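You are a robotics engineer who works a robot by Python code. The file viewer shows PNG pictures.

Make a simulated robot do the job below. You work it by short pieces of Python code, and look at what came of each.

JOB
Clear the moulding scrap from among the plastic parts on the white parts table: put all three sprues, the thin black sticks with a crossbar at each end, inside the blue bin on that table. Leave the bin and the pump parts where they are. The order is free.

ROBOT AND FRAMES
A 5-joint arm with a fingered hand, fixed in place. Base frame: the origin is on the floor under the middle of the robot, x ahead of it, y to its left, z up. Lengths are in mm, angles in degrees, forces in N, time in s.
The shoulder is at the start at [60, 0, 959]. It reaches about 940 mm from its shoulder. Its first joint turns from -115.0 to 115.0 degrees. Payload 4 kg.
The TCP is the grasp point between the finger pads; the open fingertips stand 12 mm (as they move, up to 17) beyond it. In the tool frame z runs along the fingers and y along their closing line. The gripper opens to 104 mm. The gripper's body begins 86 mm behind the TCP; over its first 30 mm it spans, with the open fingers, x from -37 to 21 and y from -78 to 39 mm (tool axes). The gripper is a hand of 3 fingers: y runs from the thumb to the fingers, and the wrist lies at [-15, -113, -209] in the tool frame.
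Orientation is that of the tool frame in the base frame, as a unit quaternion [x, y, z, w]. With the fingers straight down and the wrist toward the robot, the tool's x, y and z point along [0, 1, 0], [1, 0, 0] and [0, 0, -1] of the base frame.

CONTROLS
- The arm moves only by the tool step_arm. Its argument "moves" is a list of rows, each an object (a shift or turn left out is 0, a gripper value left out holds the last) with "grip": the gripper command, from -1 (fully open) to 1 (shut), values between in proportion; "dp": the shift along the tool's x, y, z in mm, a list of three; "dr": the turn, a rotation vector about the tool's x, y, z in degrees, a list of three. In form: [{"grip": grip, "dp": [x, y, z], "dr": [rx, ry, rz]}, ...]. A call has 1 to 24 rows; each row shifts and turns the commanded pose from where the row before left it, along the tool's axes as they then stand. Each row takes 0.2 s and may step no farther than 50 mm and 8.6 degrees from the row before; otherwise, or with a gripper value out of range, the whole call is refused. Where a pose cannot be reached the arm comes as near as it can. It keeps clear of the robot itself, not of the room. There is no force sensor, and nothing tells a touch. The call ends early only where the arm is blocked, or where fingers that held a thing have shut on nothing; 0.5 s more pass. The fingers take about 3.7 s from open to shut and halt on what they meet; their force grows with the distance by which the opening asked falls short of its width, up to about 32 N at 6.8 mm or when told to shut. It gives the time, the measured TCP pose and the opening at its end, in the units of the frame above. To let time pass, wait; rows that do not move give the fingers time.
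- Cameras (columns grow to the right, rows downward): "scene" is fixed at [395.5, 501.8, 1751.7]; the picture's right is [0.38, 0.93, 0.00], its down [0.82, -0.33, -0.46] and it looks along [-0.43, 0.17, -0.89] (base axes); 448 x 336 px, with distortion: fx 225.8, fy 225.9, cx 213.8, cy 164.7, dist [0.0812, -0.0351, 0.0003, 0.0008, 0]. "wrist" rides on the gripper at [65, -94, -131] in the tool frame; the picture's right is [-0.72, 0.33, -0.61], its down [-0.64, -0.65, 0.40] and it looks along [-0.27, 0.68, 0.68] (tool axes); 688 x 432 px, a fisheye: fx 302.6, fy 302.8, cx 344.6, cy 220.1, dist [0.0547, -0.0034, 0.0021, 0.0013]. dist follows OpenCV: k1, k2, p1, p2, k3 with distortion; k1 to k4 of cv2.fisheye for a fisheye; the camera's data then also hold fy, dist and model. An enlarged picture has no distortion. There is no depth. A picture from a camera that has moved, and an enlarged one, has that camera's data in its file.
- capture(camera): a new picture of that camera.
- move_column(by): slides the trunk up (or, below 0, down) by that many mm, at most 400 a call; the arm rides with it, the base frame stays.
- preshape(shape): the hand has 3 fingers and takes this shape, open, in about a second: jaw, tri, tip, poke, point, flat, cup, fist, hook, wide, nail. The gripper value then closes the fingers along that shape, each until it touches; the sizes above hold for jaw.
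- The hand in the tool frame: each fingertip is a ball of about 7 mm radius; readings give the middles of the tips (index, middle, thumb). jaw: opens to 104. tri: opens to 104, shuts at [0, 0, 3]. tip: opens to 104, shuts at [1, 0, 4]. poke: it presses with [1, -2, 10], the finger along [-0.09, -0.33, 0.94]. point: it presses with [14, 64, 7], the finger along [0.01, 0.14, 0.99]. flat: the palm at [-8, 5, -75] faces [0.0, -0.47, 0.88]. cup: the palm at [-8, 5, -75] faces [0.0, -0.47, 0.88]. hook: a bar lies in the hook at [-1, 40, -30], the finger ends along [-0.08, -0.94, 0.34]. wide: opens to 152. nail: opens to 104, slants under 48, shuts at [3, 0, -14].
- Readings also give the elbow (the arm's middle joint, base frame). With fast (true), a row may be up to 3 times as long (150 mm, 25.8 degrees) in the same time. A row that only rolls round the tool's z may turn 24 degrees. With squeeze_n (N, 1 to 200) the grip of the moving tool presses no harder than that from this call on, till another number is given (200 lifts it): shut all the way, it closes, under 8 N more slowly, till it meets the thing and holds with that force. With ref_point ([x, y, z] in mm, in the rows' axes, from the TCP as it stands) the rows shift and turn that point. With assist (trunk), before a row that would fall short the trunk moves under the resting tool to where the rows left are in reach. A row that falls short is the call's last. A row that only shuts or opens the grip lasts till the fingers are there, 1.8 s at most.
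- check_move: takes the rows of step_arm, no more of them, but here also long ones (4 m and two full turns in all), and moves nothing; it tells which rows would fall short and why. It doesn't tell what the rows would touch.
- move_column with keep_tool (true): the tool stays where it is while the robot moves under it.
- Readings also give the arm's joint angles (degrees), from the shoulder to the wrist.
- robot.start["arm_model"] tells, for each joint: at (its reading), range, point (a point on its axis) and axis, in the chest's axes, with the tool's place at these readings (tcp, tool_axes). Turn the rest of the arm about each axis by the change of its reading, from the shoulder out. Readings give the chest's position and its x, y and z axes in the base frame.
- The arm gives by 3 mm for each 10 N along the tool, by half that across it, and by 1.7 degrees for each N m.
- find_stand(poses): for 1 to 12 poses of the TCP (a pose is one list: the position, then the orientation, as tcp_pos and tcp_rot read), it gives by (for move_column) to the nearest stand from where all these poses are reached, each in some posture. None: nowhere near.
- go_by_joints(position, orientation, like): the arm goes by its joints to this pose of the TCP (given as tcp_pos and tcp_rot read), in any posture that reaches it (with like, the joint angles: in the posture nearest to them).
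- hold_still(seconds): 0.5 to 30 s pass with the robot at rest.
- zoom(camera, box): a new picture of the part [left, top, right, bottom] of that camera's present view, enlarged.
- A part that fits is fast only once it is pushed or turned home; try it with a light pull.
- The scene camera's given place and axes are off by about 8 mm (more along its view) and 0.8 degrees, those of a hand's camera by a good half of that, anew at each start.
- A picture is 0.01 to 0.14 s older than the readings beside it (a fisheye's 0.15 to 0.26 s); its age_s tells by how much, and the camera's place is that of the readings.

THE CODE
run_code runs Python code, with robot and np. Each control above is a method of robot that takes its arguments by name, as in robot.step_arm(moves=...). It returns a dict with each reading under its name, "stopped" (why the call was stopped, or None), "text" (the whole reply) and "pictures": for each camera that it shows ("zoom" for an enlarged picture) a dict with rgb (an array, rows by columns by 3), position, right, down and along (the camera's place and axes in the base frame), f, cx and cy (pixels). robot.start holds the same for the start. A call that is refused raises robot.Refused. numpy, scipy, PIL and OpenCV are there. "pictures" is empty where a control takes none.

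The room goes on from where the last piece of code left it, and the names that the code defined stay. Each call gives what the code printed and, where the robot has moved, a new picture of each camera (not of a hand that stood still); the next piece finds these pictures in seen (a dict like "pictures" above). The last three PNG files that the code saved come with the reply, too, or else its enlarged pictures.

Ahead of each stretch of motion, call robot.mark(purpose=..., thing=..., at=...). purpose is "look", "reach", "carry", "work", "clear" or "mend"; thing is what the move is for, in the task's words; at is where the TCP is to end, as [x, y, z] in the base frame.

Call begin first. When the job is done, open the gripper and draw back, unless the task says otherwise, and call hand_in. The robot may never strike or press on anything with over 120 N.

Request:
begin()

```text
The code runs in /workdir/runs/start0.
clock: 0.0
tcp_pos: [183.5, 365.2, 1340.1]
tcp_rot: [0.183, 0.983, 0.0, -0.001]
grip_width: 103.7
shape: jaw
fingertips: [[6.1, 57.6, 3.1], [-11.4, 59.3, 4.5], [0.3, -58.6, 1.9]]
joint angles: [-69.1, -3.5, 0.0, 55.1, 0.0, 91.4, 0.3]
elbow: [65.5, 14.8, 1301.1]
trunk travel left (down, up): [-472.0, 518.0]
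chest position: [0.1, 1.3, 959.0]
chest axes: [[1.0, 0.0, 0.0], [0.0, 1.0, -0.0001], [0.0, 0.0001, 1.0]]
at 0 s; pictures: scene, wrist
```

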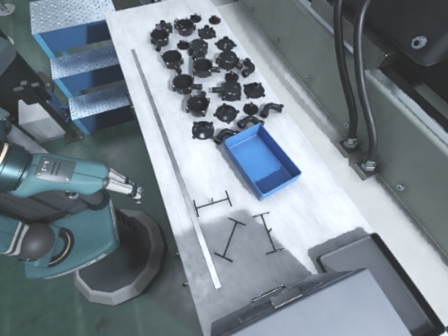

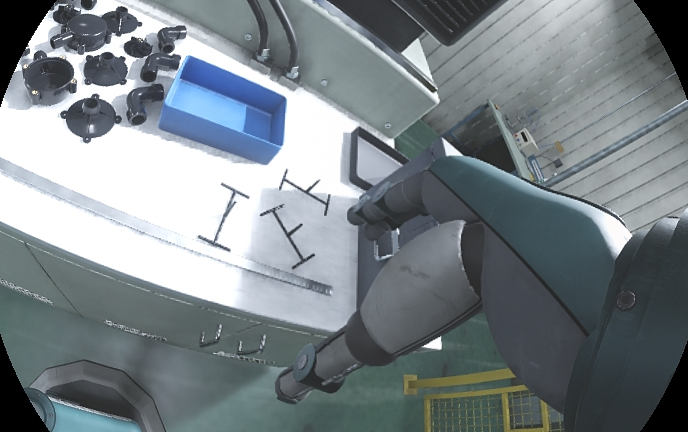

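```python
import json
from PIL import Image
s=robot.start
for k,v in s.items():
    if k!='pictures': print(k, v)
for c,p in s['pictures'].items():
    print(c,{k:(v if k!='rgb' else v.shape) for k,v in p.items()})
z1=robot.zoom(camera='scene',box=[180,170,300,280])
z2=robot.zoom(camera='wrist',box=[180,150,350,280])
z3=robot.zoom(camera='scene',box=[200,105,320,215])
for z in (z1,z2,z3):
    print(z['text'])
    p=z['pictures']['zoom'];print({k:(v if k!='rgb' else v.shape) for k,v in p.items()})
```

```text
stopped None
text clock: 0.0
tcp_pos: [183.5, 365.2, 1340.1]
tcp_rot: [0.183, 0.983, 0.0, -0.001]
grip_width: 103.7
shape: jaw
fingertips: [[6.1, 57.6, 3.1], [-11.4, 59.3, 4.5], [0.3, -58.6, 1.9]]
joint angles: [-69.1, -3.5, 0.0, 55.1, 0.0, 91.4, 0.3]
elbow: [65.5, 14.8, 1301.1]
trunk travel left (down, up): [-472.0, 518.0]
chest position: [0.1, 1.3, 959.0]
chest axes: [[1.0, 0.0, 0.0], [0.0, 1.0, -0.0001], [0.0, 0.0001, 1.0]]
clock 0.0
tcp_pos [183.5, 365.2, 1340.1]
tcp_rot [0.183, 0.983, 0.0, -0.001]
grip_width 103.7
shape jaw
fingertips [[6.1, 57.6, 3.1], [-11.4, 59.3, 4.5], [0.3, -58.6, 1.9]]
joint angles [-69.1, -3.5, 0.0, 55.1, 0.0, 91.4, 0.3]
elbow [65.5, 14.8, 1301.1]
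trunk travel left (down, up) [-472.0, 518.0]
chest position [0.1, 1.3, 959.0]
chest axes [[1.0, 0.0, 0.0], [0.0, 1.0, -0.0001], [0.0, 0.0001, 1.0]]
arm_model {'at': [-69.06, -3.5, 0.0, 55.1, 0.0, 91.41, 0.25], 'range': [[-112.0, 112.0], [-18.0, 155.0], [0.0, 0.0], [2.0, 147.0], [0.0, 0.0], [-115.0, 115.0], [-172.0, 172.0]], 'point': [[60.0, -0.1, -99.9], [60.0, -0.1, 0.1], [57.8, -6.0, 101.7], [65.9, 15.3, 341.1], [89.4, 76.6, 440.9], [157.0, 253.1, 590.7], [172.0, 292.4, 534.8]], 'axis': [[0.0, 0.0001, -1.0], [-0.934, 0.3574, 0.0001], [0.0, 0.0, 0.0], [-0.934, 0.3574, 0.0001], [0.0, 0.0, 0.0], [-0.934, 0.3574, 0.0001], [0.2151, 0.5622, -0.7986]], 'slides': [False, False, False, False, False, False, False], 'tcp': [183.3, 364.6, 381.6], 'tool_axes': [[-0.9327, 0.3607, 0.0027], [0.3607, 0.9327, 0.0001], [-0.0025, 0.0011, -1.0]]}
scene {'position': array([ 395.5,  501.8, 1751.7]), 'right': array([0.3766, 0.9264, 0.    ]), 'down': array([ 0.8203, -0.3335, -0.4647]), 'along': array([-0.4305,  0.175 , -0.8855]), 'f': 225.8, 'cx': 213.8, 'cy': 164.7, 'fy': 225.9, 'dist': array([ 0.0812, -0.0351,  0.0003,  0.0008,  0.    ]), 'model': 'radial', 'age_s': 0.125, 'rgb': (336, 448, 3)}
wrist {'position': array([  89.4,  301. , 1471.3]), 'right': array([0.7902, 0.0436, 0.6113]), 'down': array([ 0.3606, -0.8395, -0.4064]), 'along': array([ 0.4955,  0.5416, -0.6791]), 'f': 302.6, 'cx': 344.6, 'cy': 220.1, 'fy': 302.8, 'dist': array([ 0.0547, -0.0034,  0.0021,  0.0013]), 'model': 'fisheye', 'age_s': 0.193, 'rgb': (432, 688, 3)}
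3.09 times; it has an f, cx and cy of its own
{'position': array([ 395.5,  501.8, 1751.7]), 'right': array([0.3766, 0.9264, 0.    ]), 'down': array([ 0.8203, -0.3335, -0.4647]), 'along': array([-0.4305,  0.175 , -0.8855]), 'f': 697.0, 'cx': 144.5, 'cy': -16.3, 'age_s': 0.125, 'rgb': (333, 448, 3)}
3.66 times; it has an f, cx and cy of its own
{'position': array([  89.4,  301. , 1471.3]), 'right': array([0.7902, 0.0436, 0.6113]), 'down': array([ 0.3606, -0.8395, -0.4064]), 'along': array([ 0.4955,  0.5416, -0.6791]), 'f': 1106.2, 'cx': 667.6, 'cy': 365.1, 'age_s': 0.193, 'rgb': (688, 688, 3)}
3.04 times; it has an f, cx and cy of its own
{'position': array([ 395.5,  501.8, 1751.7]), 'right': array([0.3766, 0.9264, 0.    ]), 'down': array([ 0.8203, -0.3335, -0.4647]), 'along': array([-0.4305,  0.175 , -0.8855]), 'f': 686.6, 'cx': 86.1, 'cy': 180.3, 'age_s': 0.125, 'rgb': (333, 448, 3)}
at 0 s; pictures: 002_zoom.png, 003_zoom.png, 004_zoom.png
```

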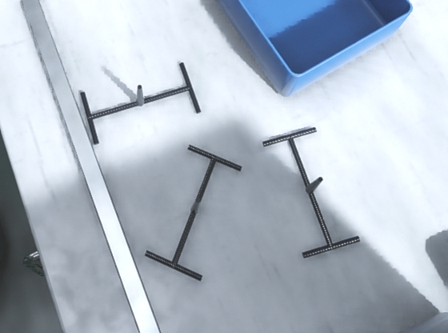

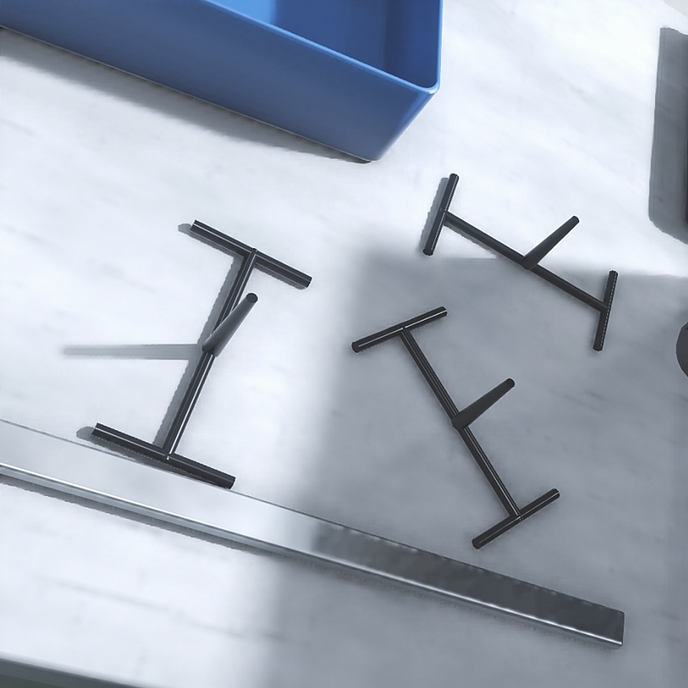

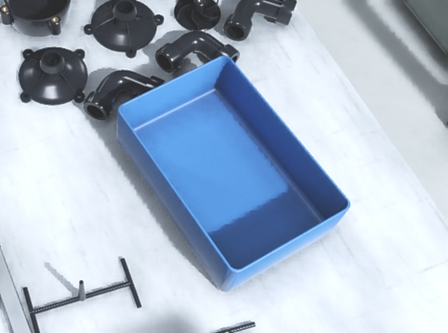

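```python
import cv2
from scipy.spatial.transform import Rotation as Rot
def ray(p,u,v):
    if 'model' in p:
        K=np.array([[p['f'],0,p['cx']],[0,p['fy'],p['cy']],[0,0,1.]])
        pt=np.array([[[u,v]]],float)
        if p['model']=='fisheye': x,y=cv2.fisheye.undistortPoints(pt,K,np.array(p['dist'],float))[0,0]
        else: x,y=cv2.undistortPoints(pt,K,np.array(p['dist'],float))[0,0]
    else:
        x,y=(u-p['cx'])/p['f'],(v-p['cy'])/p['f']
    d=x*np.array(p['right'])+y*np.array(p['down'])+np.array(p['along'])
    return np.array(p['position'],float),d/np.linalg.norm(d)
def proj(p,X):
    d=np.array(X,float)-p['position']
    c=np.array([d@p['right'],d@p['down'],d@p['along']])
    if 'model' in p:
        K=np.array([[p['f'],0,p['cx']],[0,p['fy'],p['cy']],[0,0,1.]])
        if p['model']=='fisheye': return cv2.fisheye.projectPoints(c.reshape(1,1,3),np.zeros(3),np.zeros(3),K,np.array(p['dist'],float))[0][0,0]
        return cv2.projectPoints(c.reshape(1,1,3),np.zeros(3),np.zeros(3),K,np.array(p['dist'],float))[0][0,0]
    return np.array([p['cx']+p['f']*c[0]/c[2],p['cy']+p['f']*c[1]/c[2]])
def tri(rays):
    A=np.zeros((3,3));b=np.zeros(3)
    for o,d in rays:
        M=np.eye(3)-np.outer(d,d);A+=M;b+=M@o
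    X=np.linalg.solve(A,b)
    return X,[np.linalg.norm(np.cross(X-o,d)) for o,d in rays]
def onz(p,u,v,z):
    o,d=ray(p,u,v);return o+d*(z-o[2])/d[2]
np.set_printoptions(precision=1,suppress=True)
P1,P2,P3=[z['pictures']['zoom'] for z in (z1,z2,z3)]
pairs={'A top':((140.5,86),(253,297)),'A base':((140,101),(208,347)),'A j1':((189.5,88),(252,255)),'A j2':((90,117),(167,456)),
'A e1':((181.5,63),(194,225)),'A e2':((198,111),(310,283)),'A e3':((83,93),(95,430)),'A e4':((96,143),(233,483)),
'B j1':((214.5,158),(402,329)),'B j2':((174,265),(519,517)),'B e1':((189,148),(354,347)),'B e2':((241,169),(445,311)),'B e3':((146,253),(474,545)),'B e4':((201,278),(558,492)),
'C j1':((290,137),(443,214)),'C j2':((331,246.5),(606,310)),'C top':((321,178),(576,219)),'C base':((310,190),(527,263))}
for k,(a,b) in pairs.items():
    X,e=tri([ray(P1,*a),ray(P2,*b)]);print(k,X,np.array(e))
S=s['pictures']['scene'];W=s['pictures']['wrist']
zs=[robot.zoom(camera='scene',box=[180,175,255,231]),robot.zoom(camera='scene',box=[212,208,287,264]),robot.zoom(camera='wrist',box=[150,45,300,175])]
Q=[z['pictures']['zoom'] for z in zs]
```

```text
A top [ 170.2  585.8 1045.5] [7.6 7.6]
A base [168.4 585.5 991.5] [7.4 7.4]
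A j1 [175.1 644.1 990.7] [7. 7.]
A j2 [165.5 526.1 994.2] [7.9 7.9]
A e1 [144.7 647.4 991.3] [7.6 7.6]
A e2 [204.9 640.5 994.1] [8. 8.]
A e3 [135.3 528.7 991. ] [7.7 7.7]
A e4 [195.4 522.2 995.8] [7.5 7.5]
B j1 [258.5 636.2 992.9] [7.2 7.2]
B j2 [341.  551.9 995.9] [7.3 7.3]
B e1 [236.9 616.  989.5] [6.5 6.5]
B e2 [280.1 657.5 994. ] [7.1 7.1]
B e3 [319.3 530.3 992.6] [7.1 7.1]
B e4 [362.1 572.5 997.7] [6.8 6.8]
C j1 [268.8 723.4 991.3] [7.3 7.3]
C j2 [385.4 708.8 992.6] [7. 7.]
C top [ 326.5  716.4 1045.8] [7.2 7.2]
C base [327.1 716.6 991.5] [6.8 6.8]
at 0 s; pictures: 005_zoom.png, 006_zoom.png, 007_zoom.png
```

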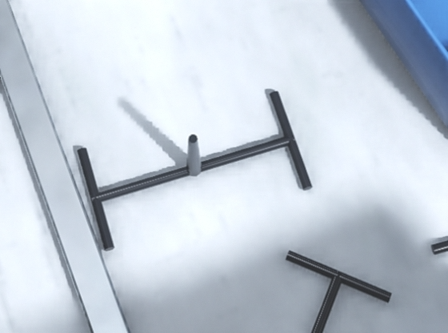

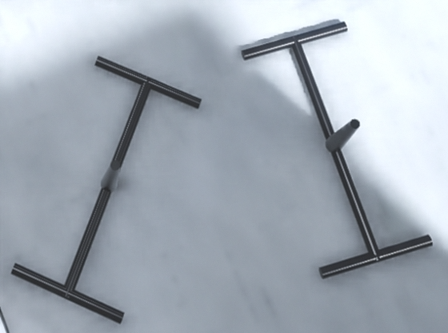

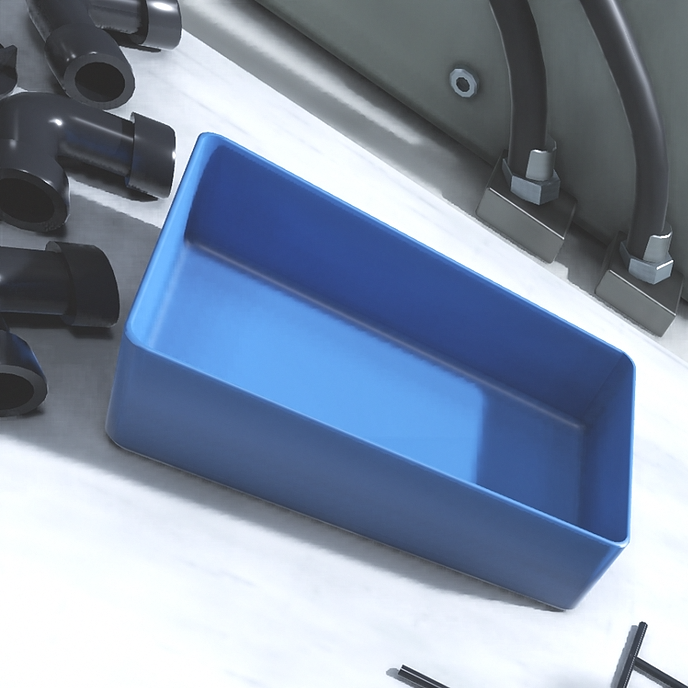

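```python
bp={'NL':((117,107),(124,341)),'FL':((227,54),(204,129)),'FR':((352,204),(637,355)),'NR':((235,272),(630,547)),'NRb':((224,292),(571,611))}
B0={}
for k,(a,b) in bp.items():
    X,e=tri([ray(P3,*a),ray(Q[2],*b)]);print(k,X,np.array(e));B0[k]=X
print(np.linalg.norm(B0['NL']-B0['NR']),np.linalg.norm(B0['NL']-B0['FL']))
zs2=[robot.zoom(camera='scene',box=[90,155,165,211]),robot.zoom(camera='wrist',box=[250,160,480,420]),robot.zoom(camera='scene',box=[190,190,400,336])]
Q2=[z['pictures']['zoom'] for z in zs2]
R0=Rot.from_quat(s['tcp_rot']).as_matrix();p0=np.array(s['tcp_pos'])
for t in s['fingertips']:
    X=p0+R0@np.array(t);print(proj(Q2[0],X),proj(Q2[1],X))
for p in Q2: print({k:(v if k!='rgb' else v.shape) for k,v in p.items()})
```

```text
NL [ -15.1  708.2 1053.6] [7.5 7.5]
FL [ -38.3  870.8 1051.6] [6.6 6.6]
FR [ 205.1  896.3 1061.8] [6.7 6.7]
NR [ 227.2  737.6 1061.9] [7.4 7.4]
NRb [225.1 740.3 987.5] [7.3 7.3]
244.21418027055813 164.2289981660666
[273.  236.7] [313.8 121.1]
[272.  290.1] [351.  154.9]
[-94.2 258.7] [163.4 513.5]
{'position': array([ 395.5,  501.8, 1751.7]), 'right': array([0.4, 0.9, 0. ]), 'down': array([ 0.8, -0.3, -0.5]), 'along': array([-0.4,  0.2, -0.9]), 'f': 1351.4, 'cx': 732.5, 'cy': 57.6, 'age_s': 0.125, 'rgb': (333, 448, 3)}
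{'position': array([  89.4,  301. , 1471.3]), 'right': array([0.8, 0. , 0.6]), 'down': array([ 0.4, -0.8, -0.4]), 'along': array([ 0.5,  0.5, -0.7]), 'f': 674.8, 'cx': 283.7, 'cy': 143.3, 'age_s': 0.193, 'rgb': (688, 688, 3)}
{'position': array([ 395.5,  501.8, 1751.7]), 'right': array([0.4, 0.9, 0. ]), 'down': array([ 0.8, -0.3, -0.5]), 'along': array([-0.4,  0.2, -0.9]), 'f': 498.5, 'cx': 52.5, 'cy': -39.0, 'age_s': 0.125, 'rgb': (333, 448, 3)}
at 0 s; pictures: 008_zoom.png, 009_zoom.png, 010_zoom.png
```

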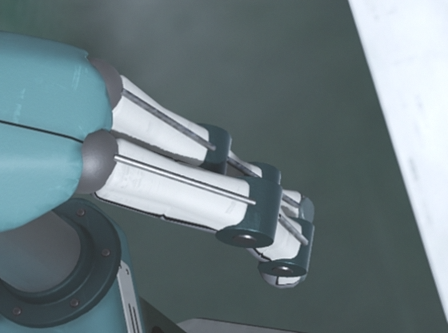

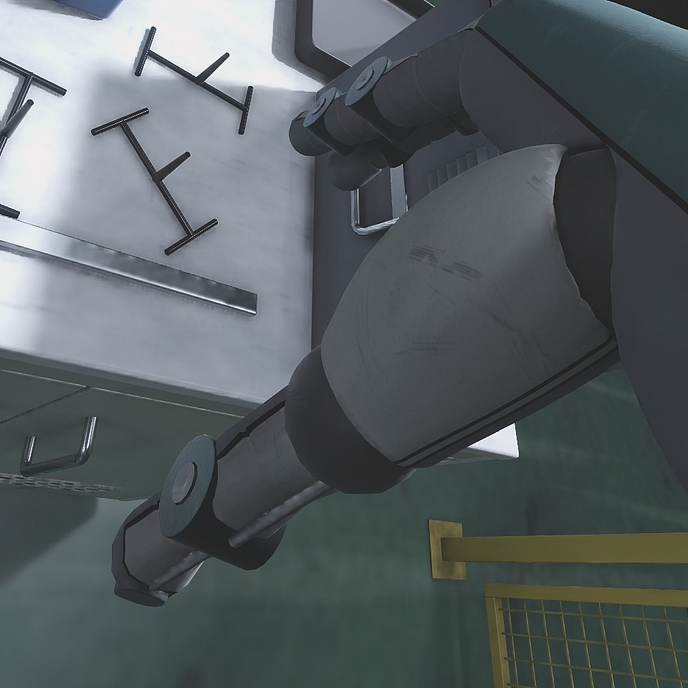

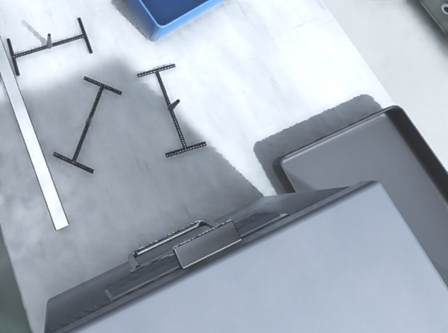

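```python
from scipy.optimize import least_squares
np.set_printoptions(precision=2,suppress=True)
def corr(p,kind,x,Rt=None):
    q=dict(p)
    if kind=='s': dR=Rot.from_rotvec(np.radians(x[3:6])).as_matrix();dt=x[0:3]
    else: dR=Rot.from_rotvec(Rt@np.radians(x[9:12])).as_matrix();dt=Rt@x[6:9]
    q['position']=p['position']+dt
    for k in('right','down','along'): q[k]=dR@p[k]
    return q
obs=[] # name,pic,kind,Rt,uv,sigma
for k,(a,b) in pairs.items():
    sg=2.5 if 'base' in k else 1
    obs+= [(k,P1,'s',None,a,sg),(k,P2,'w',R0,b,1.5*sg)]
for k,(a,b) in bp.items():
    obs+= [(k,P3,'s',None,a,2),(k,Q[2],'w',R0,b,4)]
ft=[p0+R0@np.array(t) for t in s['fingertips']]
fix=[(ft[0],Q2[0],'s',None,(292,212),6),(ft[1],Q2[0],'s',None,(285,266),6),(ft[0],Q2[1],'w',R0,(310,136),4),(ft[1],Q2[1],'w',R0,(348,170),4),(ft[2],Q2[1],'w',R0,(148,555),14)]
def solve():
    names=sorted({o[0] for o in obs})
    X0=np.array([tri([ray(o[1],*o[4]) for o in obs if o[0]==n])[0] for n in names])
    flat=[i for i,n in enumerate(names) if n[2:3] in('e','j') and n[1]==' ']
    def res(v):
        x=v[:12];X=v[12:].reshape(-1,3);r=[x[0:3]/7,x[3:6]/0.6,x[6:9]/4,x[9:12]/0.35]
        for n,p,kd,Rt,uv,sg in obs: r.append((proj(corr(p,kd,x,Rt),X[names.index(n)])-uv)/sg)
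        for Xf,p,kd,Rt,uv,sg in fix: r.append((proj(corr(p,kd,x,Rt),Xf)-uv)/sg)
        r.append((X[flat,2]-X[flat,2].mean())/0.7)
        return np.concatenate(r)
    so=least_squares(res,np.r_[np.zeros(12),X0.ravel()])
    print('cost',so.cost,'cal',so.x[:12])
    return so.x[:12],dict(zip(names,so.x[12:].reshape(-1,3)))
cal,PT=solve()
for k,v in PT.items(): print(k,v)
pc=corr(Q2[2],'s',cal)
zt=PT['A j1'][2]-3
print('box',onz(pc,48,300,zt),onz(pc,270,197,zt))
def Rdown(x,y):
    a=np.arctan2(y,x-60);r=np.array([np.cos(a),np.sin(a),0]);z=np.array([0,0,-1.])
    return np.c_[np.cross(r,z),r,z]
def pose(p): return list(map(float,p))+list(map(float,Rot.from_matrix(Rdown(p[0],p[1])).as_quat()))
print(robot.find_stand(poses=[pose(p) for p in [(169,586,1015),(300,594,1015),(327,716,1015),(327,716,1130),(20,795,1015),(20,795,1130),(150,830,1015),(150,830,1130)]])['text'])
```

```text
cost 9.3443951944293 cal [ 2.01 -4.89 -4.33 -0.19 -0.22  0.31  1.49  4.3  -1.69 -0.08  0.09 -0.02]
A base [ 171.45  580.84 1000.04]
A e1 [ 148.12  640.92 1000.82]
A e2 [ 207.49  635.56 1001.  ]
A e3 [ 139.02  524.46 1000.61]
A e4 [ 198.46  519.66 1000.98]
A j1 [ 177.79  637.82 1000.7 ]
A j2 [ 168.88  522.8  1000.85]
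A top [ 173.19  580.86 1053.36]
B e1 [ 238.36  610.25 1000.4 ]
B e2 [ 281.35  652.74 1000.91]
B e3 [ 320.37  527.32 1000.42]
B e4 [ 363.6   570.41 1001.14]
B j1 [ 260.    631.24 1000.78]
B j2 [ 342.41  549.49 1000.88]
C base [327.38 710.53 999.58]
C j1 [ 269.78  716.17 1000.7 ]
C j2 [ 384.88  703.14 1000.7 ]
C top [ 326.64  710.16 1053.09]
FL [ -29.78  854.51 1064.94]
FR [ 206.47  884.13 1071.13]
NL [  -6.87  696.84 1066.53]
NR [ 228.63  729.74 1070.14]
NRb [226.76 732.46 997.14]
box [478.03 457.28 997.7 ] [481.69 780.33 997.7 ]
by: None
at 0 s; pictures: scene, wrist
```

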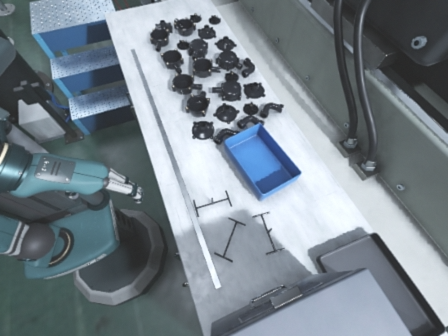

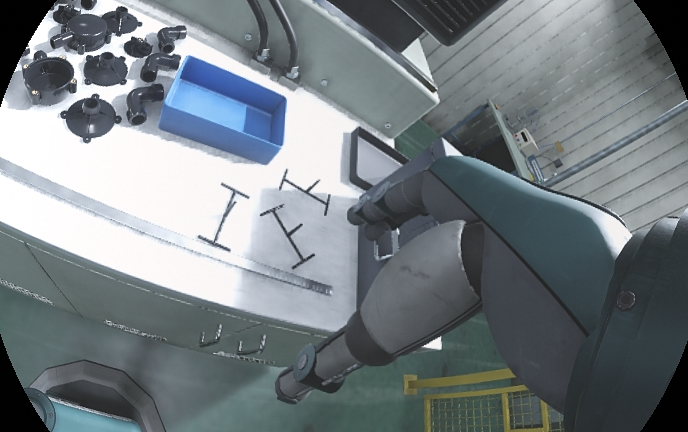

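```python
from scipy.optimize import differential_evolution
am=s['arm_model']
def fk(q):
    Rm=np.eye(3);t=np.zeros(3)
    for i in range(7):
        ax=np.array(am['axis'][i])
        if not ax.any(): continue
        Ri=Rot.from_rotvec(ax/np.linalg.norm(ax)*np.radians(q[i]-am['at'][i])).as_matrix();pt=np.array(am['point'][i])
        t=t+Rm@(pt-Ri@pt);Rm=Rm@Ri
    return Rm@np.array(am['tcp'])+t,Rm@np.array(am['tool_axes']).T
q=list(am['at']);q[6]=0;pp,RR=fk(q);print(pp,np.round(RR,4).tolist(),np.degrees(np.arctan2(RR[1,1],RR[0,1])),(pp-[60,0,0])@RR[:,0])
def yaw_at(x,y):
    r=np.hypot(x-60.1,y-1.0);return np.arctan2(y-1.0,x-60.1)-np.arcsin(15/r)
def Rdown(x,y):
    a=yaw_at(x,y);r=np.array([np.cos(a),np.sin(a),0]);z=np.array([0,0,-1.])
    return np.c_[np.cross(r,z),r,z]
BC=np.mean([PT[k][:2] for k in('NL','NR','FL','FR')],0)
bu=(PT['NR']-PT['NL']+PT['FR']-PT['FL'])[:2];bu/=np.linalg.norm(bu);bv=np.array([-bu[1],bu[0]])
print(BC,bu)
SP={}
for n in 'ABC':
    c=(PT[n+' j1']+PT[n+' j2'])[:2]/2;d=(PT[n+' j1']-PT[n+' j2'])[:2];SP[n]=(c,np.arctan2(d[1],d[0]));print(n,c,np.degrees(SP[n][1]),np.linalg.norm(d))
def shape(c,a):
    d=np.array([np.cos(a),np.sin(a)]);e=np.array([-d[1],d[0]])
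    t=np.linspace(-1,1,30)[:,None];t2=np.linspace(-1,1,16)[:,None]
    return np.vstack([c+58*t*d,c+58*d+30*t2*e,c-58*d+30*t2*e])
def placed(n,c): return shape(c,SP[n][1]+yaw_at(*c)-yaw_at(*SP[n][0]))
from scipy.spatial.distance import cdist
def score(v,show=False):
    cs=[BC+v[2*i]*bu+v[2*i+1]*bv for i in range(3)];sh=[placed(n,c) for n,c in zip('ABC',cs)]
    wall=[min(116-3-np.abs((S_-BC)@bu).max(),76-3-np.abs((S_-BC)@bv).max()) for S_ in sh]
    mut=[cdist(sh[i],sh[j]).min()-6 for i,j in((0,1),(0,2),(1,2))]
    rad=[np.hypot(c[0]-60,c[1]) for c in cs]
    if show: print(cs,np.array(wall),np.array(mut),np.array(rad))
    return -min(min(wall)-3,min(mut),802-max(rad))
for sd in range(4):
    r=differential_evolution(score,[(-85,85),(-45,45)]*3,seed=sd,maxiter=150,popsize=20,tol=1e-3,polish=False);print(r.x,r.fun);score(r.x,True)
print(robot.find_stand(poses=[pose(p) for p in [(173,581,1030),(301,590,1030),(327,710,1030),(327,710,1130),(25,783,1030),(25,783,1125),(150,785,1030),(150,785,1125)]])['text'])
```

```text
[183.42 364.5  381.56] [[-0.934, 0.3574, -0.0], [0.3574, 0.934, 0.0002], [0.0001, 0.0001, -1.0]] 69.05683826938606 15.044000553542208
[ 99.61 791.31] [0.99 0.13]
A [173.33 580.31] 85.56856607904399 115.36631498633514
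B [301.21 590.37] 135.22682121754622 116.07618299132774
C [327.33 709.66] 173.54195827597994 115.84179148095878
[-39.5   10.44 -47.32 -16.66  54.18  -9.06] 3.69851521632055
[array([ 59.08, 796.47]), array([ 54.89, 768.58]), array([154.51, 789.44])] [4.31 0.43 0.76] [-3.7   4.76 -3.69] [796.47 768.6  795.08]
[-50.38  13.58  17.38   6.7  -34.05 -36.68] 3.3058015030279386
[array([ 47.89, 798.15]), array([115.96, 800.23]), array([ 70.68, 750.47])] [1.25 9.11 0.58] [-2.73 -3.31 -1.35] [798.24 802.18 750.55]
[ 36.08  -6.48 -34.38  16.44  40.48 -42.06] 3.3172929427546447
[array([136.23, 789.62]), array([ 63.37, 803.08]), array([145.27, 754.93])] [5.67 1.57 0.73] [ 1.39 -3.32 -2.  ] [793.29 803.09 759.73]
[-64.    -4.21  44.45  -5.01 -43.33 -33.74] 3.3025409891249113
[array([ 36.72, 778.72]), array([144.33, 792.18]), array([ 61.09, 752.17])] [10.2   3.98  2.82] [35.32 -3.3   7.55] [779.07 796.65 752.17]
by: None
at 0 s; pictures: scene, wrist
```

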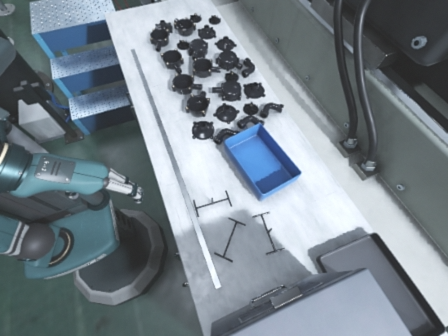

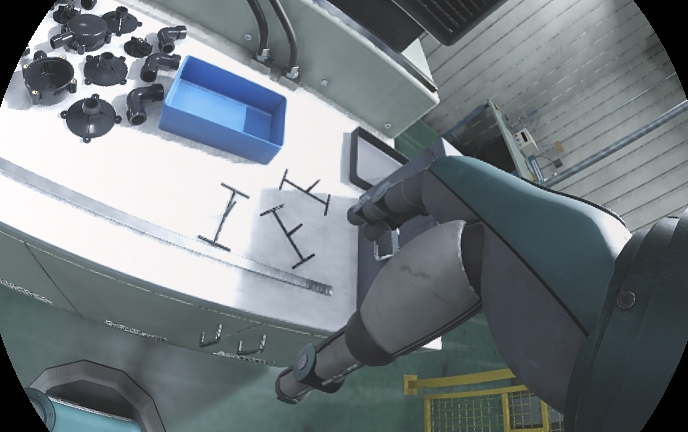

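```python
for p in [(173,581,1030),(301,590,1030),(327,710,1030),(327,710,1130),(25,783,1030),(25,783,1125),(150,785,1030),(150,785,1125),(150,770,1030),(150,770,1120),(150,750,1030)]:
    print(p,robot.find_stand(poses=[pose(p)])['text'])
def row_between(pa,Ra,pb,Rb):
    return {'dp':[float(v) for v in Ra.T@(np.array(pb)-pa)],'dr':[float(v) for v in np.degrees(Rot.from_matrix(Ra.T@Rb).as_rotvec())]}
for p in [(173,581,1100),(173,581,1030),(327,710,1030),(25,783,1125)]:
    print(p,robot.check_move(moves=[row_between(p0,R0,p,Rdown(*p[:2]))])['text'])
```

```text
(173, 581, 1030) by: 0.0
(301, 590, 1030) by: 100.0
(327, 710, 1030) by: 200.0
(327, 710, 1130) by: 300.0
(25, 783, 1030) by: None
(25, 783, 1125) by: None
(150, 785, 1030) by: None
(150, 785, 1125) by: None
(150, 770, 1030) by: 300.0
(150, 770, 1120) by: 400.0
(150, 750, 1030) by: 200.0
(173, 581, 1100) every row is in reach
fingertips at the last pose, as now bent (base frame): [[180.0, 639.0, 1097.0], [196.0, 636.0, 1096.0], [160.0, 523.0, 1098.0]]
(173, 581, 1030) every row is in reach
fingertips at the last pose, as now bent (base frame): [[180.0, 639.0, 1027.0], [196.0, 636.0, 1026.0], [160.0, 523.0, 1028.0]]
(327, 710, 1030) would fall short: row 1 (row 1: the arm is stretched; short by 8.0 mm and 0.0 degrees; the last pose is in reach with the trunk moved by 50.0 mm; with assist the robot looks for a place from which the rows are in reach)
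fingertips at the last pose, as now bent (base frame): [[343.0, 766.0, 1027.0], [359.0, 760.0, 1026.0], [305.0, 655.0, 1028.0]]
(25, 783, 1125) would fall short: row 1 (row 1: the arm can't take that pose from this posture; short by 410.0 mm and 19.0 degrees; the last pose is in reach with the trunk moved by 200.0 mm; with assist the robot looks for a place from which the rows are in reach)
fingertips at the last pose, as now bent (base frame): [[18.0, 841.0, 1122.0], [35.0, 842.0, 1121.0], [27.0, 724.0, 1123.0]]
at 0 s; pictures: scene, wrist
```

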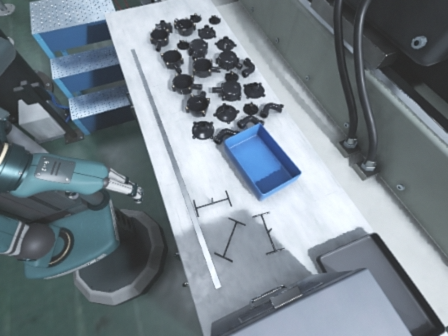

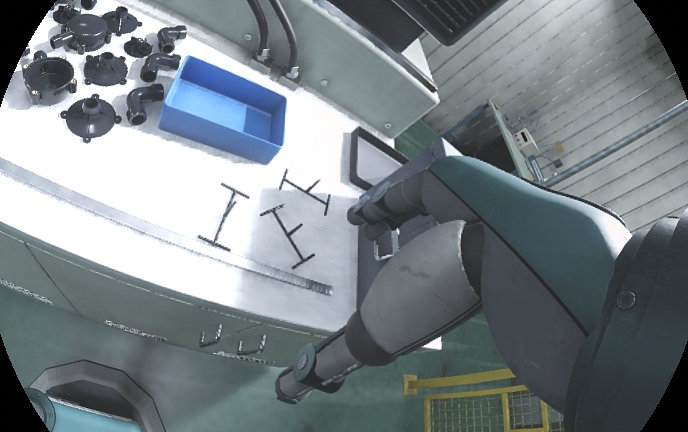

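```python
from scipy.interpolate import BSpline
def Rtool(x,y,pitch):
    return Rdown(x,y)@Rot.from_rotvec([-np.radians(pitch),0,0]).as_matrix()
print(Rtool(173,581,5))
st={'p':p0.copy(),'R':R0.copy(),'pitch':0.}
def upd(r):
    st['p']=np.array(r['tcp_pos']);st['R']=Rot.from_quat(r['tcp_rot']).as_matrix();st['last']=r
def plan(ctrl,n,pitch=5.,grip=None):
    C=np.array([st['p']]+[np.array(c,float) for c in ctrl]);k=min(2,len(C)-1)
    kn=np.r_[np.zeros(k),np.linspace(0,1,len(C)-k+1),np.ones(k)]
    P=BSpline(kn,C,k)(np.linspace(0,1,600));L=np.r_[0,np.cumsum(np.linalg.norm(np.diff(P,axis=0),axis=1))]
    rows=[];pts=[];pa,Ra=st['p'],st['R']
    for i in range(1,n+1):
        t=i/n;f=0.25*t+0.75*(0.5-0.5*np.cos(np.pi*t))
        pb=np.array([np.interp(f*L[-1],L,P[:,j]) for j in range(3)]);Rb=Rtool(pb[0],pb[1],st['pitch']+(pitch-st['pitch'])*f)
        r=row_between(pa,Ra,pb,Rb)
        if grip is not None: r['grip']=float(grip)
        rows.append(r);pts.append(pb);pa,Ra=pb,Rb
    return rows,np.array(pts)
g_of=lambda w:1-2*w/104
Ra=Rtool(173,581,5)
hov=np.array([173.2,580.6,1090])+1.5*Ra[:,0]
rows,pts=plan([(175,575,1200),hov],12,grip=g_of(42))
print(pts,max(np.linalg.norm(r['dp']) for r in rows))
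ck=robot.check_move(moves=rows)['text'];print(ck)
if ck.startswith('every'):
    robot.mark(purpose='reach',thing='first sprue',at=[173,581,1030])
    r=robot.step_arm(moves=rows);upd(r);st['pitch']=5.;print(r['text'])
    r=robot.move_column(by=250,keep_tool=True);upd(r);print(r['text'])
```

```text
[[-0.98  0.22  0.02]
 [ 0.22  0.97  0.09]
 [ 0.    0.09 -1.  ]]
[[ 183.11  374.69 1333.71]
 [ 182.44  391.02 1322.43]
 [ 181.51  413.24 1306.45]
 [ 180.36  439.9  1286.11]
 [ 179.04  469.07 1261.95]
 [ 177.63  498.53 1234.71]
 [ 176.21  525.88 1205.36]
 [ 174.86  548.81 1175.25]
 [ 173.67  565.54 1146.22]
 [ 172.73  575.47 1120.74]
 [ 172.08  579.78 1101.38]
 [ 171.74  580.92 1090.  ]] 40.14731535930722
every row is in reach
fingertips at the last pose, as now bent (base frame): [[178.0, 639.0, 1092.0], [195.0, 636.0, 1091.0], [159.0, 523.0, 1083.0]]
clock: 2.9
tcp_pos: [170.7, 580.6, 1091.3]
tcp_rot: [0.108, 0.993, 0.043, 0.005]
grip_width: 42.0
shape: jaw
fingertips: [[6.0, 28.0, 3.9], [-10.6, 28.0, 4.4], [-0.2, -29.1, 3.6]]
joint angles: [-77.7, 11.3, 0.0, 83.8, 0.0, 43.0, 0.0]
elbow: [81.7, 101.7, 1284.8]
joints allow a turn about the tool's z of: [0.0, 0.0]
trunk travel left (down, up): [-472.0, 518.0]
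chest position: [0.1, 1.4, 959.0]
chest axes: [[1.0, 0.0, 0.0], [0.0, 1.0, -0.0002], [0.0, 0.0002, 1.0]]
clock: 5.4
tcp_pos: [170.8, 580.7, 1091.1]
tcp_rot: [0.108, 0.993, 0.043, 0.005]
grip_width: 42.0
shape: jaw
fingertips: [[6.0, 28.0, 3.9], [-10.6, 28.0, 4.4], [-0.2, -29.1, 3.6]]
joint angles: [-77.7, 11.3, 0.0, 83.8, 0.0, 43.0, 0.0]
elbow: [81.7, 101.7, 1284.8]
out of reach, approached as far as the arm can: row 1
trunk travel left (down, up): [-472.0, 518.0]
chest position: [0.1, 1.4, 959.0]
chest axes: [[1.0, 0.0, 0.0], [0.0, 1.0, -0.0002], [0.0, 0.0002, 1.0]]
at 5 s; pictures: scene, wrist
```

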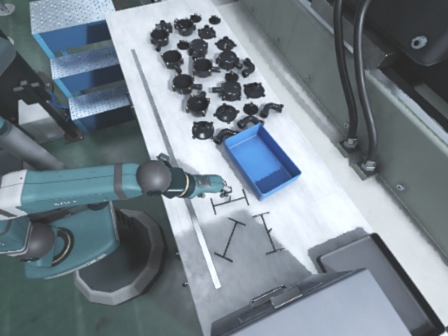

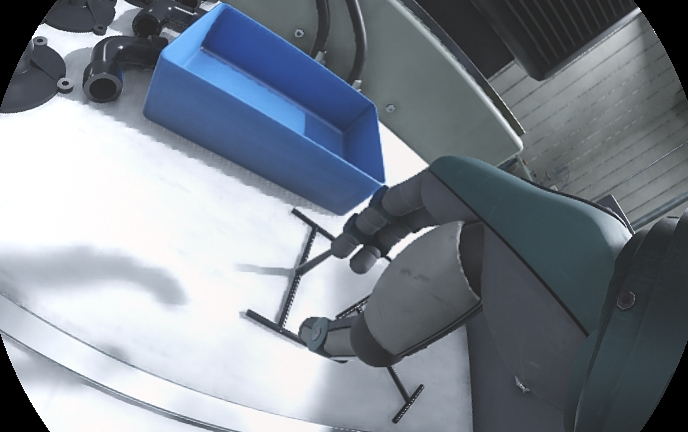

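```python
R1=st['R'].copy();p1=st['p'].copy();ft1=st['last']['fingertips']
zs3=[robot.zoom(camera='wrist',box=[230,195,400,365]),robot.zoom(camera='wrist',box=[135,0,400,225]),robot.zoom(camera='scene',box=[185,165,260,221])]
Q3=[z['pictures']['zoom'] for z in zs3]
pc=corr(Q3[0],'w',cal,R1)
for k in PT:
    if k[0]=='A': print(k,proj(pc,PT[k]))
for t in ft1: print(proj(pc,p1+R1@np.array(t)),proj(corr(Q3[2],'s',cal),p1+R1@np.array(t)))
pc=corr(Q3[1],'w',cal,R1)
for k in bp: print(k,proj(pc,PT[k]))
```

```text
A base [174.88 493.22]
A e1 [164.11 203.58]
A e2 [366.29 328.51]
A e3 [-107.4   770.61]
A e4 [209.93 882.57]
A j1 [268.28 270.29]
A j2 [ 62.9  824.78]
A top [327.95 423.77]
[469.45 203.53] [213.51 150.2 ]
[535.85 262.84] [219.3  180.49]
[366.27 529.32] [106.96 181.54]
NL [132.57 255.46]
FL [277.61 127.36]
FR [629.68 406.03]
NR [647.61 572.3 ]
NRb [558.49 630.54]
at 5 s; pictures: 035_zoom.png, 036_zoom.png, 037_zoom.png
```

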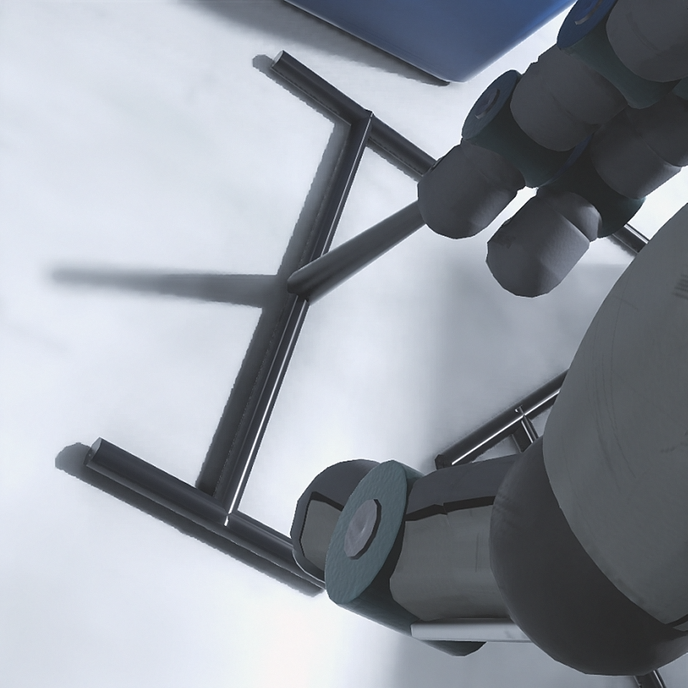

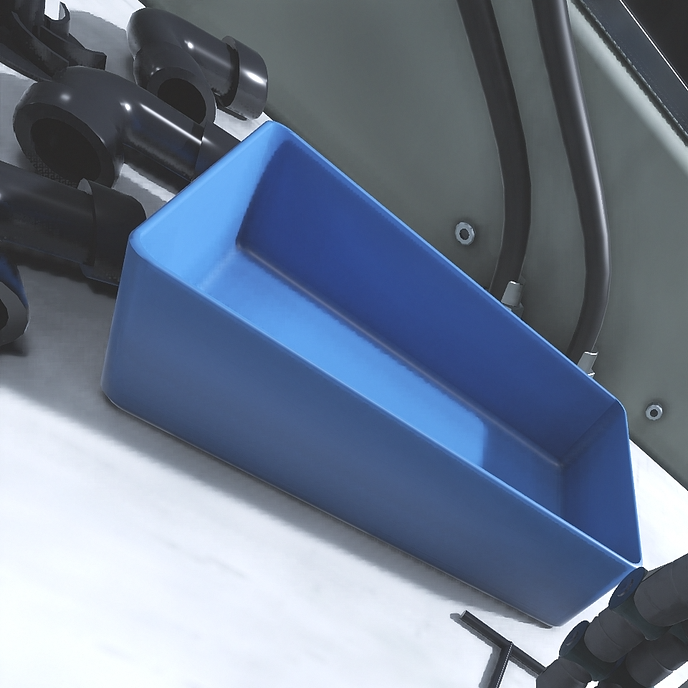

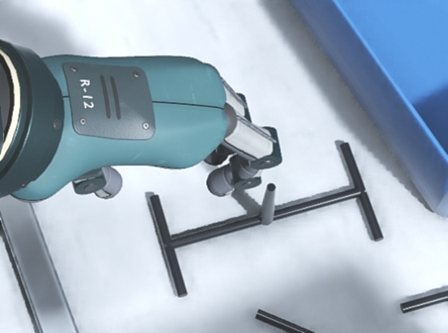

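```python
new={'D e1':((345,143),(277,60)),'D j1':((360,192),(363,124)),'D j2':((167,244),(226,517)),'D e3':((154,195),(93,454)),'D base':((267,217),(302,283))}
for k,(a,b) in new.items():
    sg=2.5 if 'base' in k else 1
    obs+=[(k,Q3[2],'s',None,a,1.5*sg),(k,Q3[0],'w',R1,b,3*sg)]
for k,b in {'NL':(130,238),'FL':(274,121),'FR':(624,405),'NR':(641,565),'NRb':(556,628)}.items(): obs.append((k,Q3[1],'w',R1,b,6))
obs+=[('B e1',Q3[0],'w',R1,(438,464),5),('B j1',Q3[0],'w',R1,(516,418),4)]
f1=[p1+R1@np.array(t) for t in ft1]
fix+=[(f1[0],Q3[0],'w',R1,(458,199),4),(f1[1],Q3[0],'w',R1,(525,259),4),(f1[1],Q3[2],'s',None,(221,183),3),(f1[2],Q3[2],'s',None,(108,182),3)]
cal,PT=solve()
for k,v in PT.items(): print(k,v)
pc=corr(Q3[2],'s',cal);zz=PT['D j1'][2]
print('top',onz(pc,271,187,PT['A top'][2]),'e2',onz(pc,378,239,zz),'e4',onz(pc,183,295,zz))
a=robot.capture(camera='scene')['pictures']['scene']['rgb'];b=S['rgb']
Image.fromarray(np.hstack([b[0:300,120:340],a[0:300,120:340],np.abs(a.astype(int)-b).astype(np.uint8)[0:300,120:340]])).resize((1320,600)).save('cmp.png')
```

```text
cost 17.126405016834962 cal [ 2.18 -4.4  -3.37 -0.15 -0.2   0.62 -0.51  3.47 -2.9  -0.14  0.25 -0.27]
A base [ 170.87  580.71 1001.52]
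A e1 [ 147.27  640.76 1002.3 ]
A e2 [ 206.66  635.62 1002.47]
A e3 [ 138.69  524.18 1002.05]
A e4 [ 198.15  519.62 1002.4 ]
A j1 [ 176.96  637.77 1002.18]
A j2 [ 168.56  522.64 1002.28]
A top [ 172.7   580.65 1054.86]
B e1 [ 237.42  610.53 1001.68]
B e2 [ 280.43  653.11 1002.37]
B e3 [ 319.98  527.82 1001.81]
B e4 [ 363.    571.11 1002.54]
B j1 [ 259.11  631.59 1002.17]
B j2 [ 341.91  550.09 1002.27]
C base [ 326.14  711.05 1001.18]
C j1 [ 268.56  716.52 1002.18]
C j2 [ 383.67  703.97 1002.15]
C top [ 325.47  710.57 1054.72]
D base [ 188.23  638.13 1001.7 ]
D e1 [ 163.99  698.05 1002.14]
D e3 [ 152.94  581.24 1002.25]
D j1 [ 194.26  693.85 1002.11]
D j2 [ 183.51  578.68 1002.73]
FL [ -31.35  852.27 1068.26]
FR [ 204.22  884.66 1071.83]
NL [  -7.13  693.79 1072.49]
NR [ 226.89  730.64 1070.78]
NRb [225.36 732.65 998.6 ]
top [ 188.81  636.28 1054.86] e2 [ 223.89  691.19 1002.11] e4 [ 213.1   575.82 1002.11]
at 5 s; pictures: cmp.png
```

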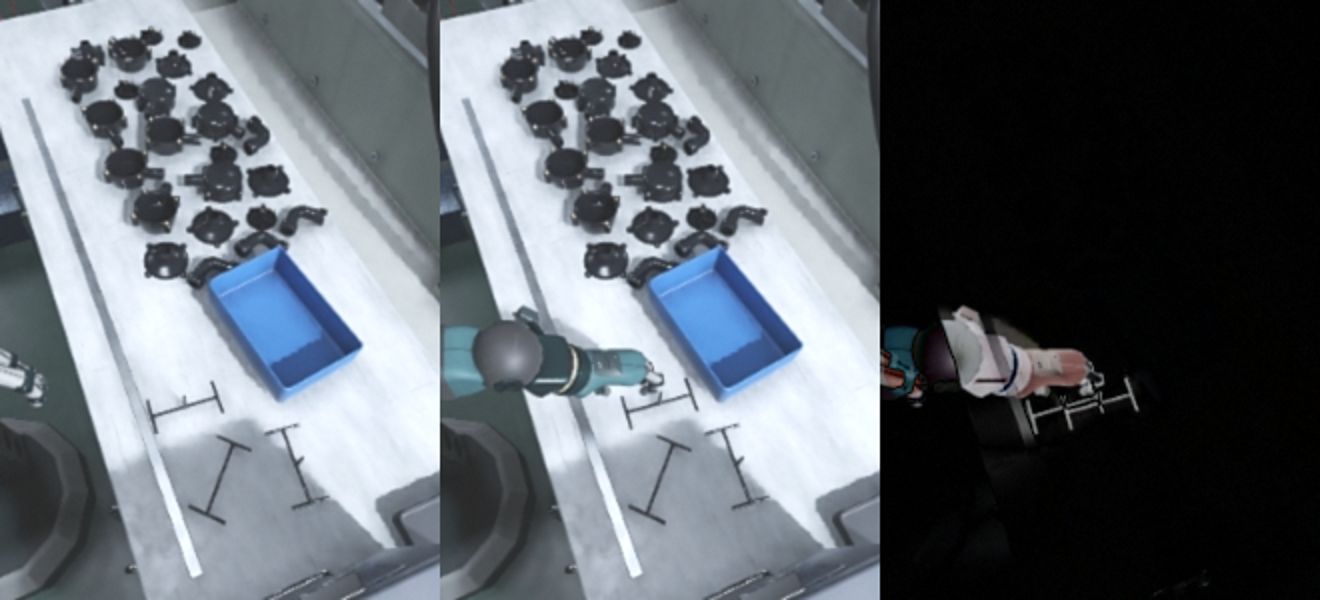

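```python
def go(ctrl,n,pitch=5.,grip=None,pre=[],post=[],**kw):
    rows,pts=plan(ctrl,n,pitch,grip);rows=pre+rows+post
    ck=robot.check_move(moves=rows)['text']
    if not ck.startswith('every'): print(pts);raise RuntimeError(ck)
    r=robot.step_arm(moves=rows,**kw);upd(r);st['pitch']=pitch;print('aim',pts[-1]);print(r['stopped'],r['text']);return r
def grasp_xy(c):
    return np.array(c)+1.5*Rtool(c[0],c[1],5)[:2,0]
gA=grasp_xy((188.8,636.3))
print(plan([(*gA,1091),(*gA,1065),(*gA,1036)],8)[1])
robot.mark(purpose='reach',thing='first sprue',at=[float(gA[0]),float(gA[1]),1036])
r=go([(*gA,1091),(*gA,1065),(*gA,1036)],8)
def close_look():
    a=robot.zoom(camera='wrist',box=[270,200,420,370])['pictures']['zoom']
    u,v=proj(corr(S,'s',cal),st['p']);u=int(u);v=int(v)
    b=robot.zoom(camera='scene',box=[u-37,v-26,u+38,v+30])['pictures']['zoom']
    for t in st['last']['fingertips']:
        X=st['p']+st['R']@np.array(t);print('tip',X,proj(corr(a,'w',cal,st['R']),X),proj(corr(b,'s',cal),X))
    return a,b
a,b=close_look()
for z in (1002,1032,1055): print(proj(corr(a,'w',cal,st['R']),(188.8,636.3,z)),proj(corr(b,'s',cal),(188.8,636.3,z)))
```

```text
[[ 172.58  586.71 1091.05]
 [ 175.92  598.   1090.7 ]
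 [ 180.44  613.31 1089.41]
 [ 185.48  630.35 1085.27]
 [ 187.34  636.63 1070.07]
 [ 187.34  636.63 1054.05]
 [ 187.34  636.63 1042.26]
 [ 187.34  636.63 1036.  ]]
aim [ 187.34  636.63 1036.  ]
None clock: 7.5
tcp_pos: [187.3, 637.8, 1035.1]
tcp_rot: [0.108, 0.993, 0.042, 0.006]
grip_width: 42.0
shape: jaw
fingertips: [[6.0, 28.0, 3.9], [-10.6, 28.0, 4.4], [-0.2, -29.1, 3.6]]
joint angles: [-77.4, 22.1, 0.0, 77.8, 0.0, 38.2, -0.3]
elbow: [98.2, 160.6, 1261.3]
joints allow a turn about the tool's z of: [0.0, 0.0]
trunk travel left (down, up): [-472.0, 518.0]
chest position: [0.1, 1.4, 959.0]
chest axes: [[1.0, 0.0, 0.0], [0.0, 1.0, -0.0002], [0.0, 0.0002, 1.0]]
tip [ 187.52  666.66 1033.57] [321.86 170.14] [270.62 143.63]
tip [ 203.74  663.13 1033.12] [389.49 230.4 ] [276.85 172.09]
tip [ 181.34  609.73 1029.05] [214.03 494.5 ] [171.69 172.32]
[188.05 392.22] [218.06 182.87]
[297.18 335.59] [221.32 165.73]
[398.08 283.22] [223.98 151.75]
at 7 s; pictures: scene, wrist, 041_zoom.png, 042_zoom.png
```

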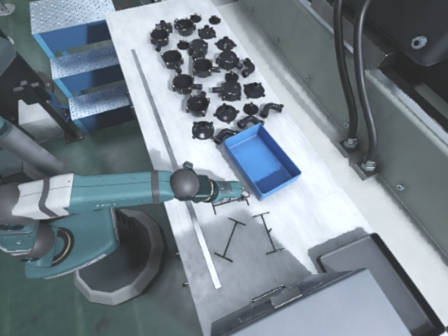

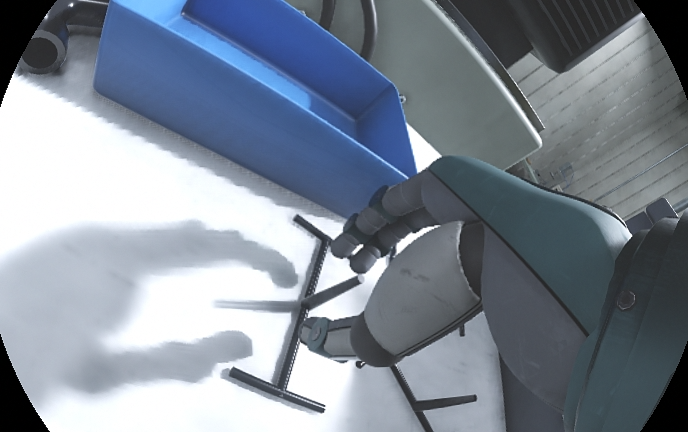

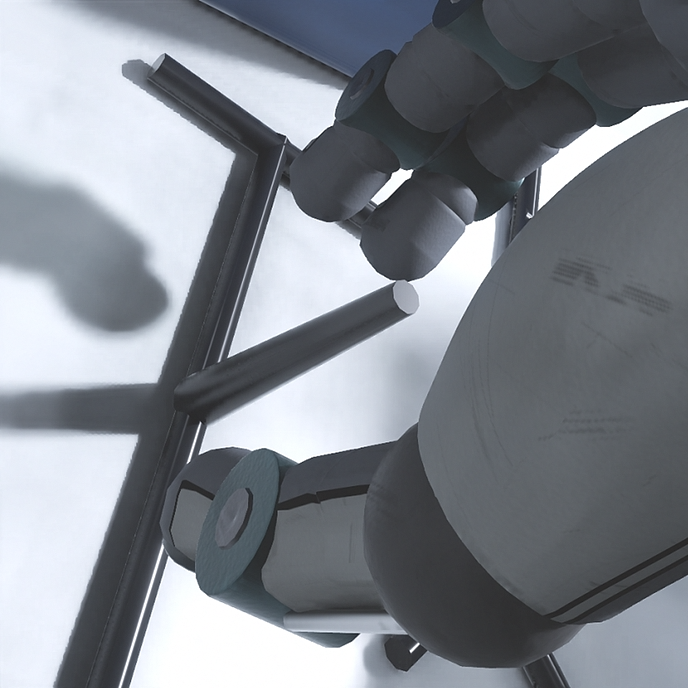

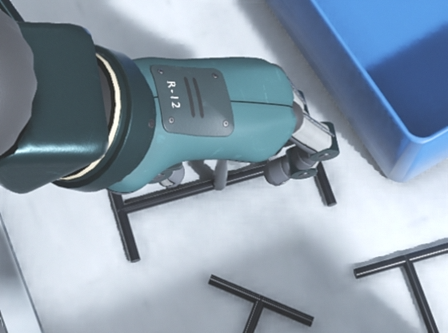

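```python
R2=st['R'].copy();p2=st['p'].copy();Q4=(a,b)
r=robot.step_arm(moves=[{'grip':1}],squeeze_n=10);upd(r);print(r['text'])
a,b=close_look()
```

```text
clock: 10.0
tcp_pos: [187.4, 638.2, 1035.0]
tcp_rot: [0.108, 0.993, 0.042, 0.006]
grip_width: 0.0
shape: jaw
fingertips: [[6.0, 1.6, 2.7], [-10.9, 1.6, 3.4], [0.4, -3.7, 2.1]]
joint angles: [-77.4, 22.2, 0.0, 77.7, 0.0, 38.2, -0.3]
elbow: [95.9, 159.2, 1258.2]
joints allow a turn about the tool's z of: [0.0, 0.0]
trunk travel left (down, up): [-472.0, 518.0]
chest position: [0.1, 1.4, 959.0]
chest axes: [[1.0, 0.0, 0.0], [0.0, 1.0, -0.0002], [0.0, 0.0002, 1.0]]
tip [ 181.94  641.27 1032.43] [268.21 289.37] [224.67 151.38]
tip [ 198.46  637.69 1031.78] [345.1  354.31] [230.57 180.57]
tip [ 186.26  634.86 1032.59] [284.87 337.76] [217.18 162.22]
at 10 s; pictures: scene, wrist, 045_zoom.png, 046_zoom.png
```

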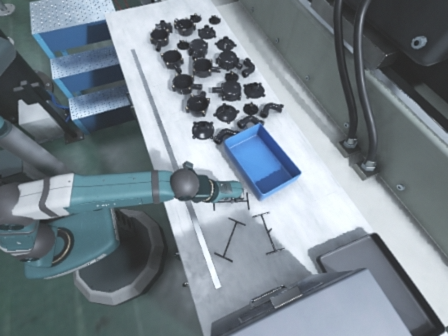

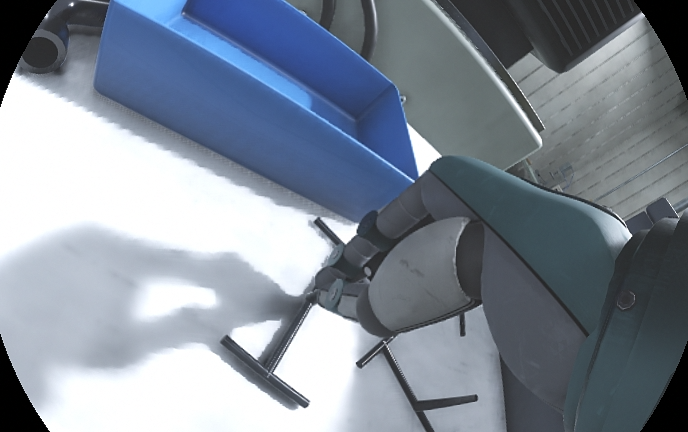

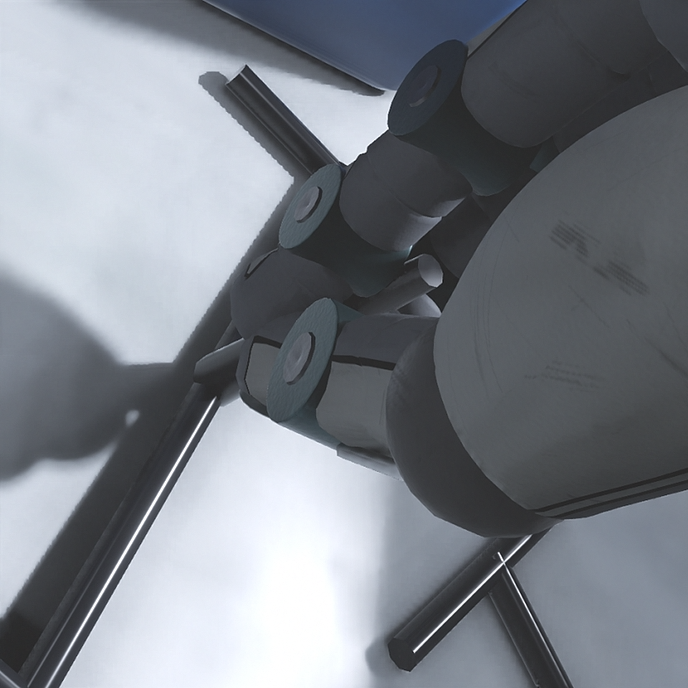

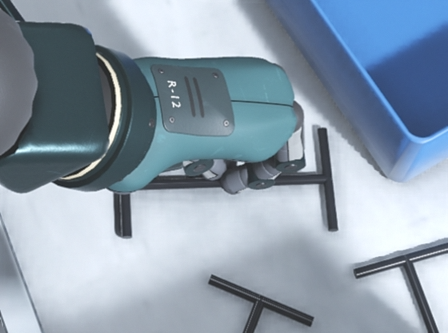

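```python
obs+=[('D e1',Q4[0],'w',R2,(158,66),3),('D j1',Q4[0],'w',R2,(274,152),5),('D top',Q4[0],'w',R2,(405,297),2),('D top',Q3[2],'s',None,(271,187),1.5)]
f2=[p2+R2@np.array(t) for t in ft1]
fix+=[(f2[0],Q4[0],'w',R2,(332,178),4),(f2[1],Q4[0],'w',R2,(399,238),4),(f2[1],Q4[1],'s',None,(277,173),3),(f2[2],Q4[1],'s',None,(172,174),3)]
cal,PT=solve()
for k in ('D j1','D j2','D top','B j1','B j2','C j1','C j2','C top'): print(k,PT[k])
c=robot.zoom(camera='wrist',box=[205,200,420,420])['pictures']['zoom']
d=robot.zoom(camera='wrist',box=[295,235,395,325])['pictures']['zoom']
Image.fromarray(c['rgb']).save('c.png')
Image.fromarray((255*(d['rgb']/255.)**0.55).astype(np.uint8)).save('d.png')
```

```text
cost 29.93975598932251 cal [ 2.76 -4.73 -4.23 -0.18 -0.1   0.47  1.21  3.62 -3.35 -0.05  0.18 -0.1 ]
D j1 [ 194.23  693.52 1001.85]
D j2 [ 182.77  578.67 1002.29]
D top [ 189.22  635.18 1054.99]
B j1 [ 258.77  631.23 1001.78]
B j2 [ 341.48  549.38 1001.94]
C j1 [ 268.51  715.9  1001.82]
C j2 [ 383.57  703.02 1001.81]
C top [ 325.44  709.89 1054.33]
at 10 s; pictures: c.png, d.png
```

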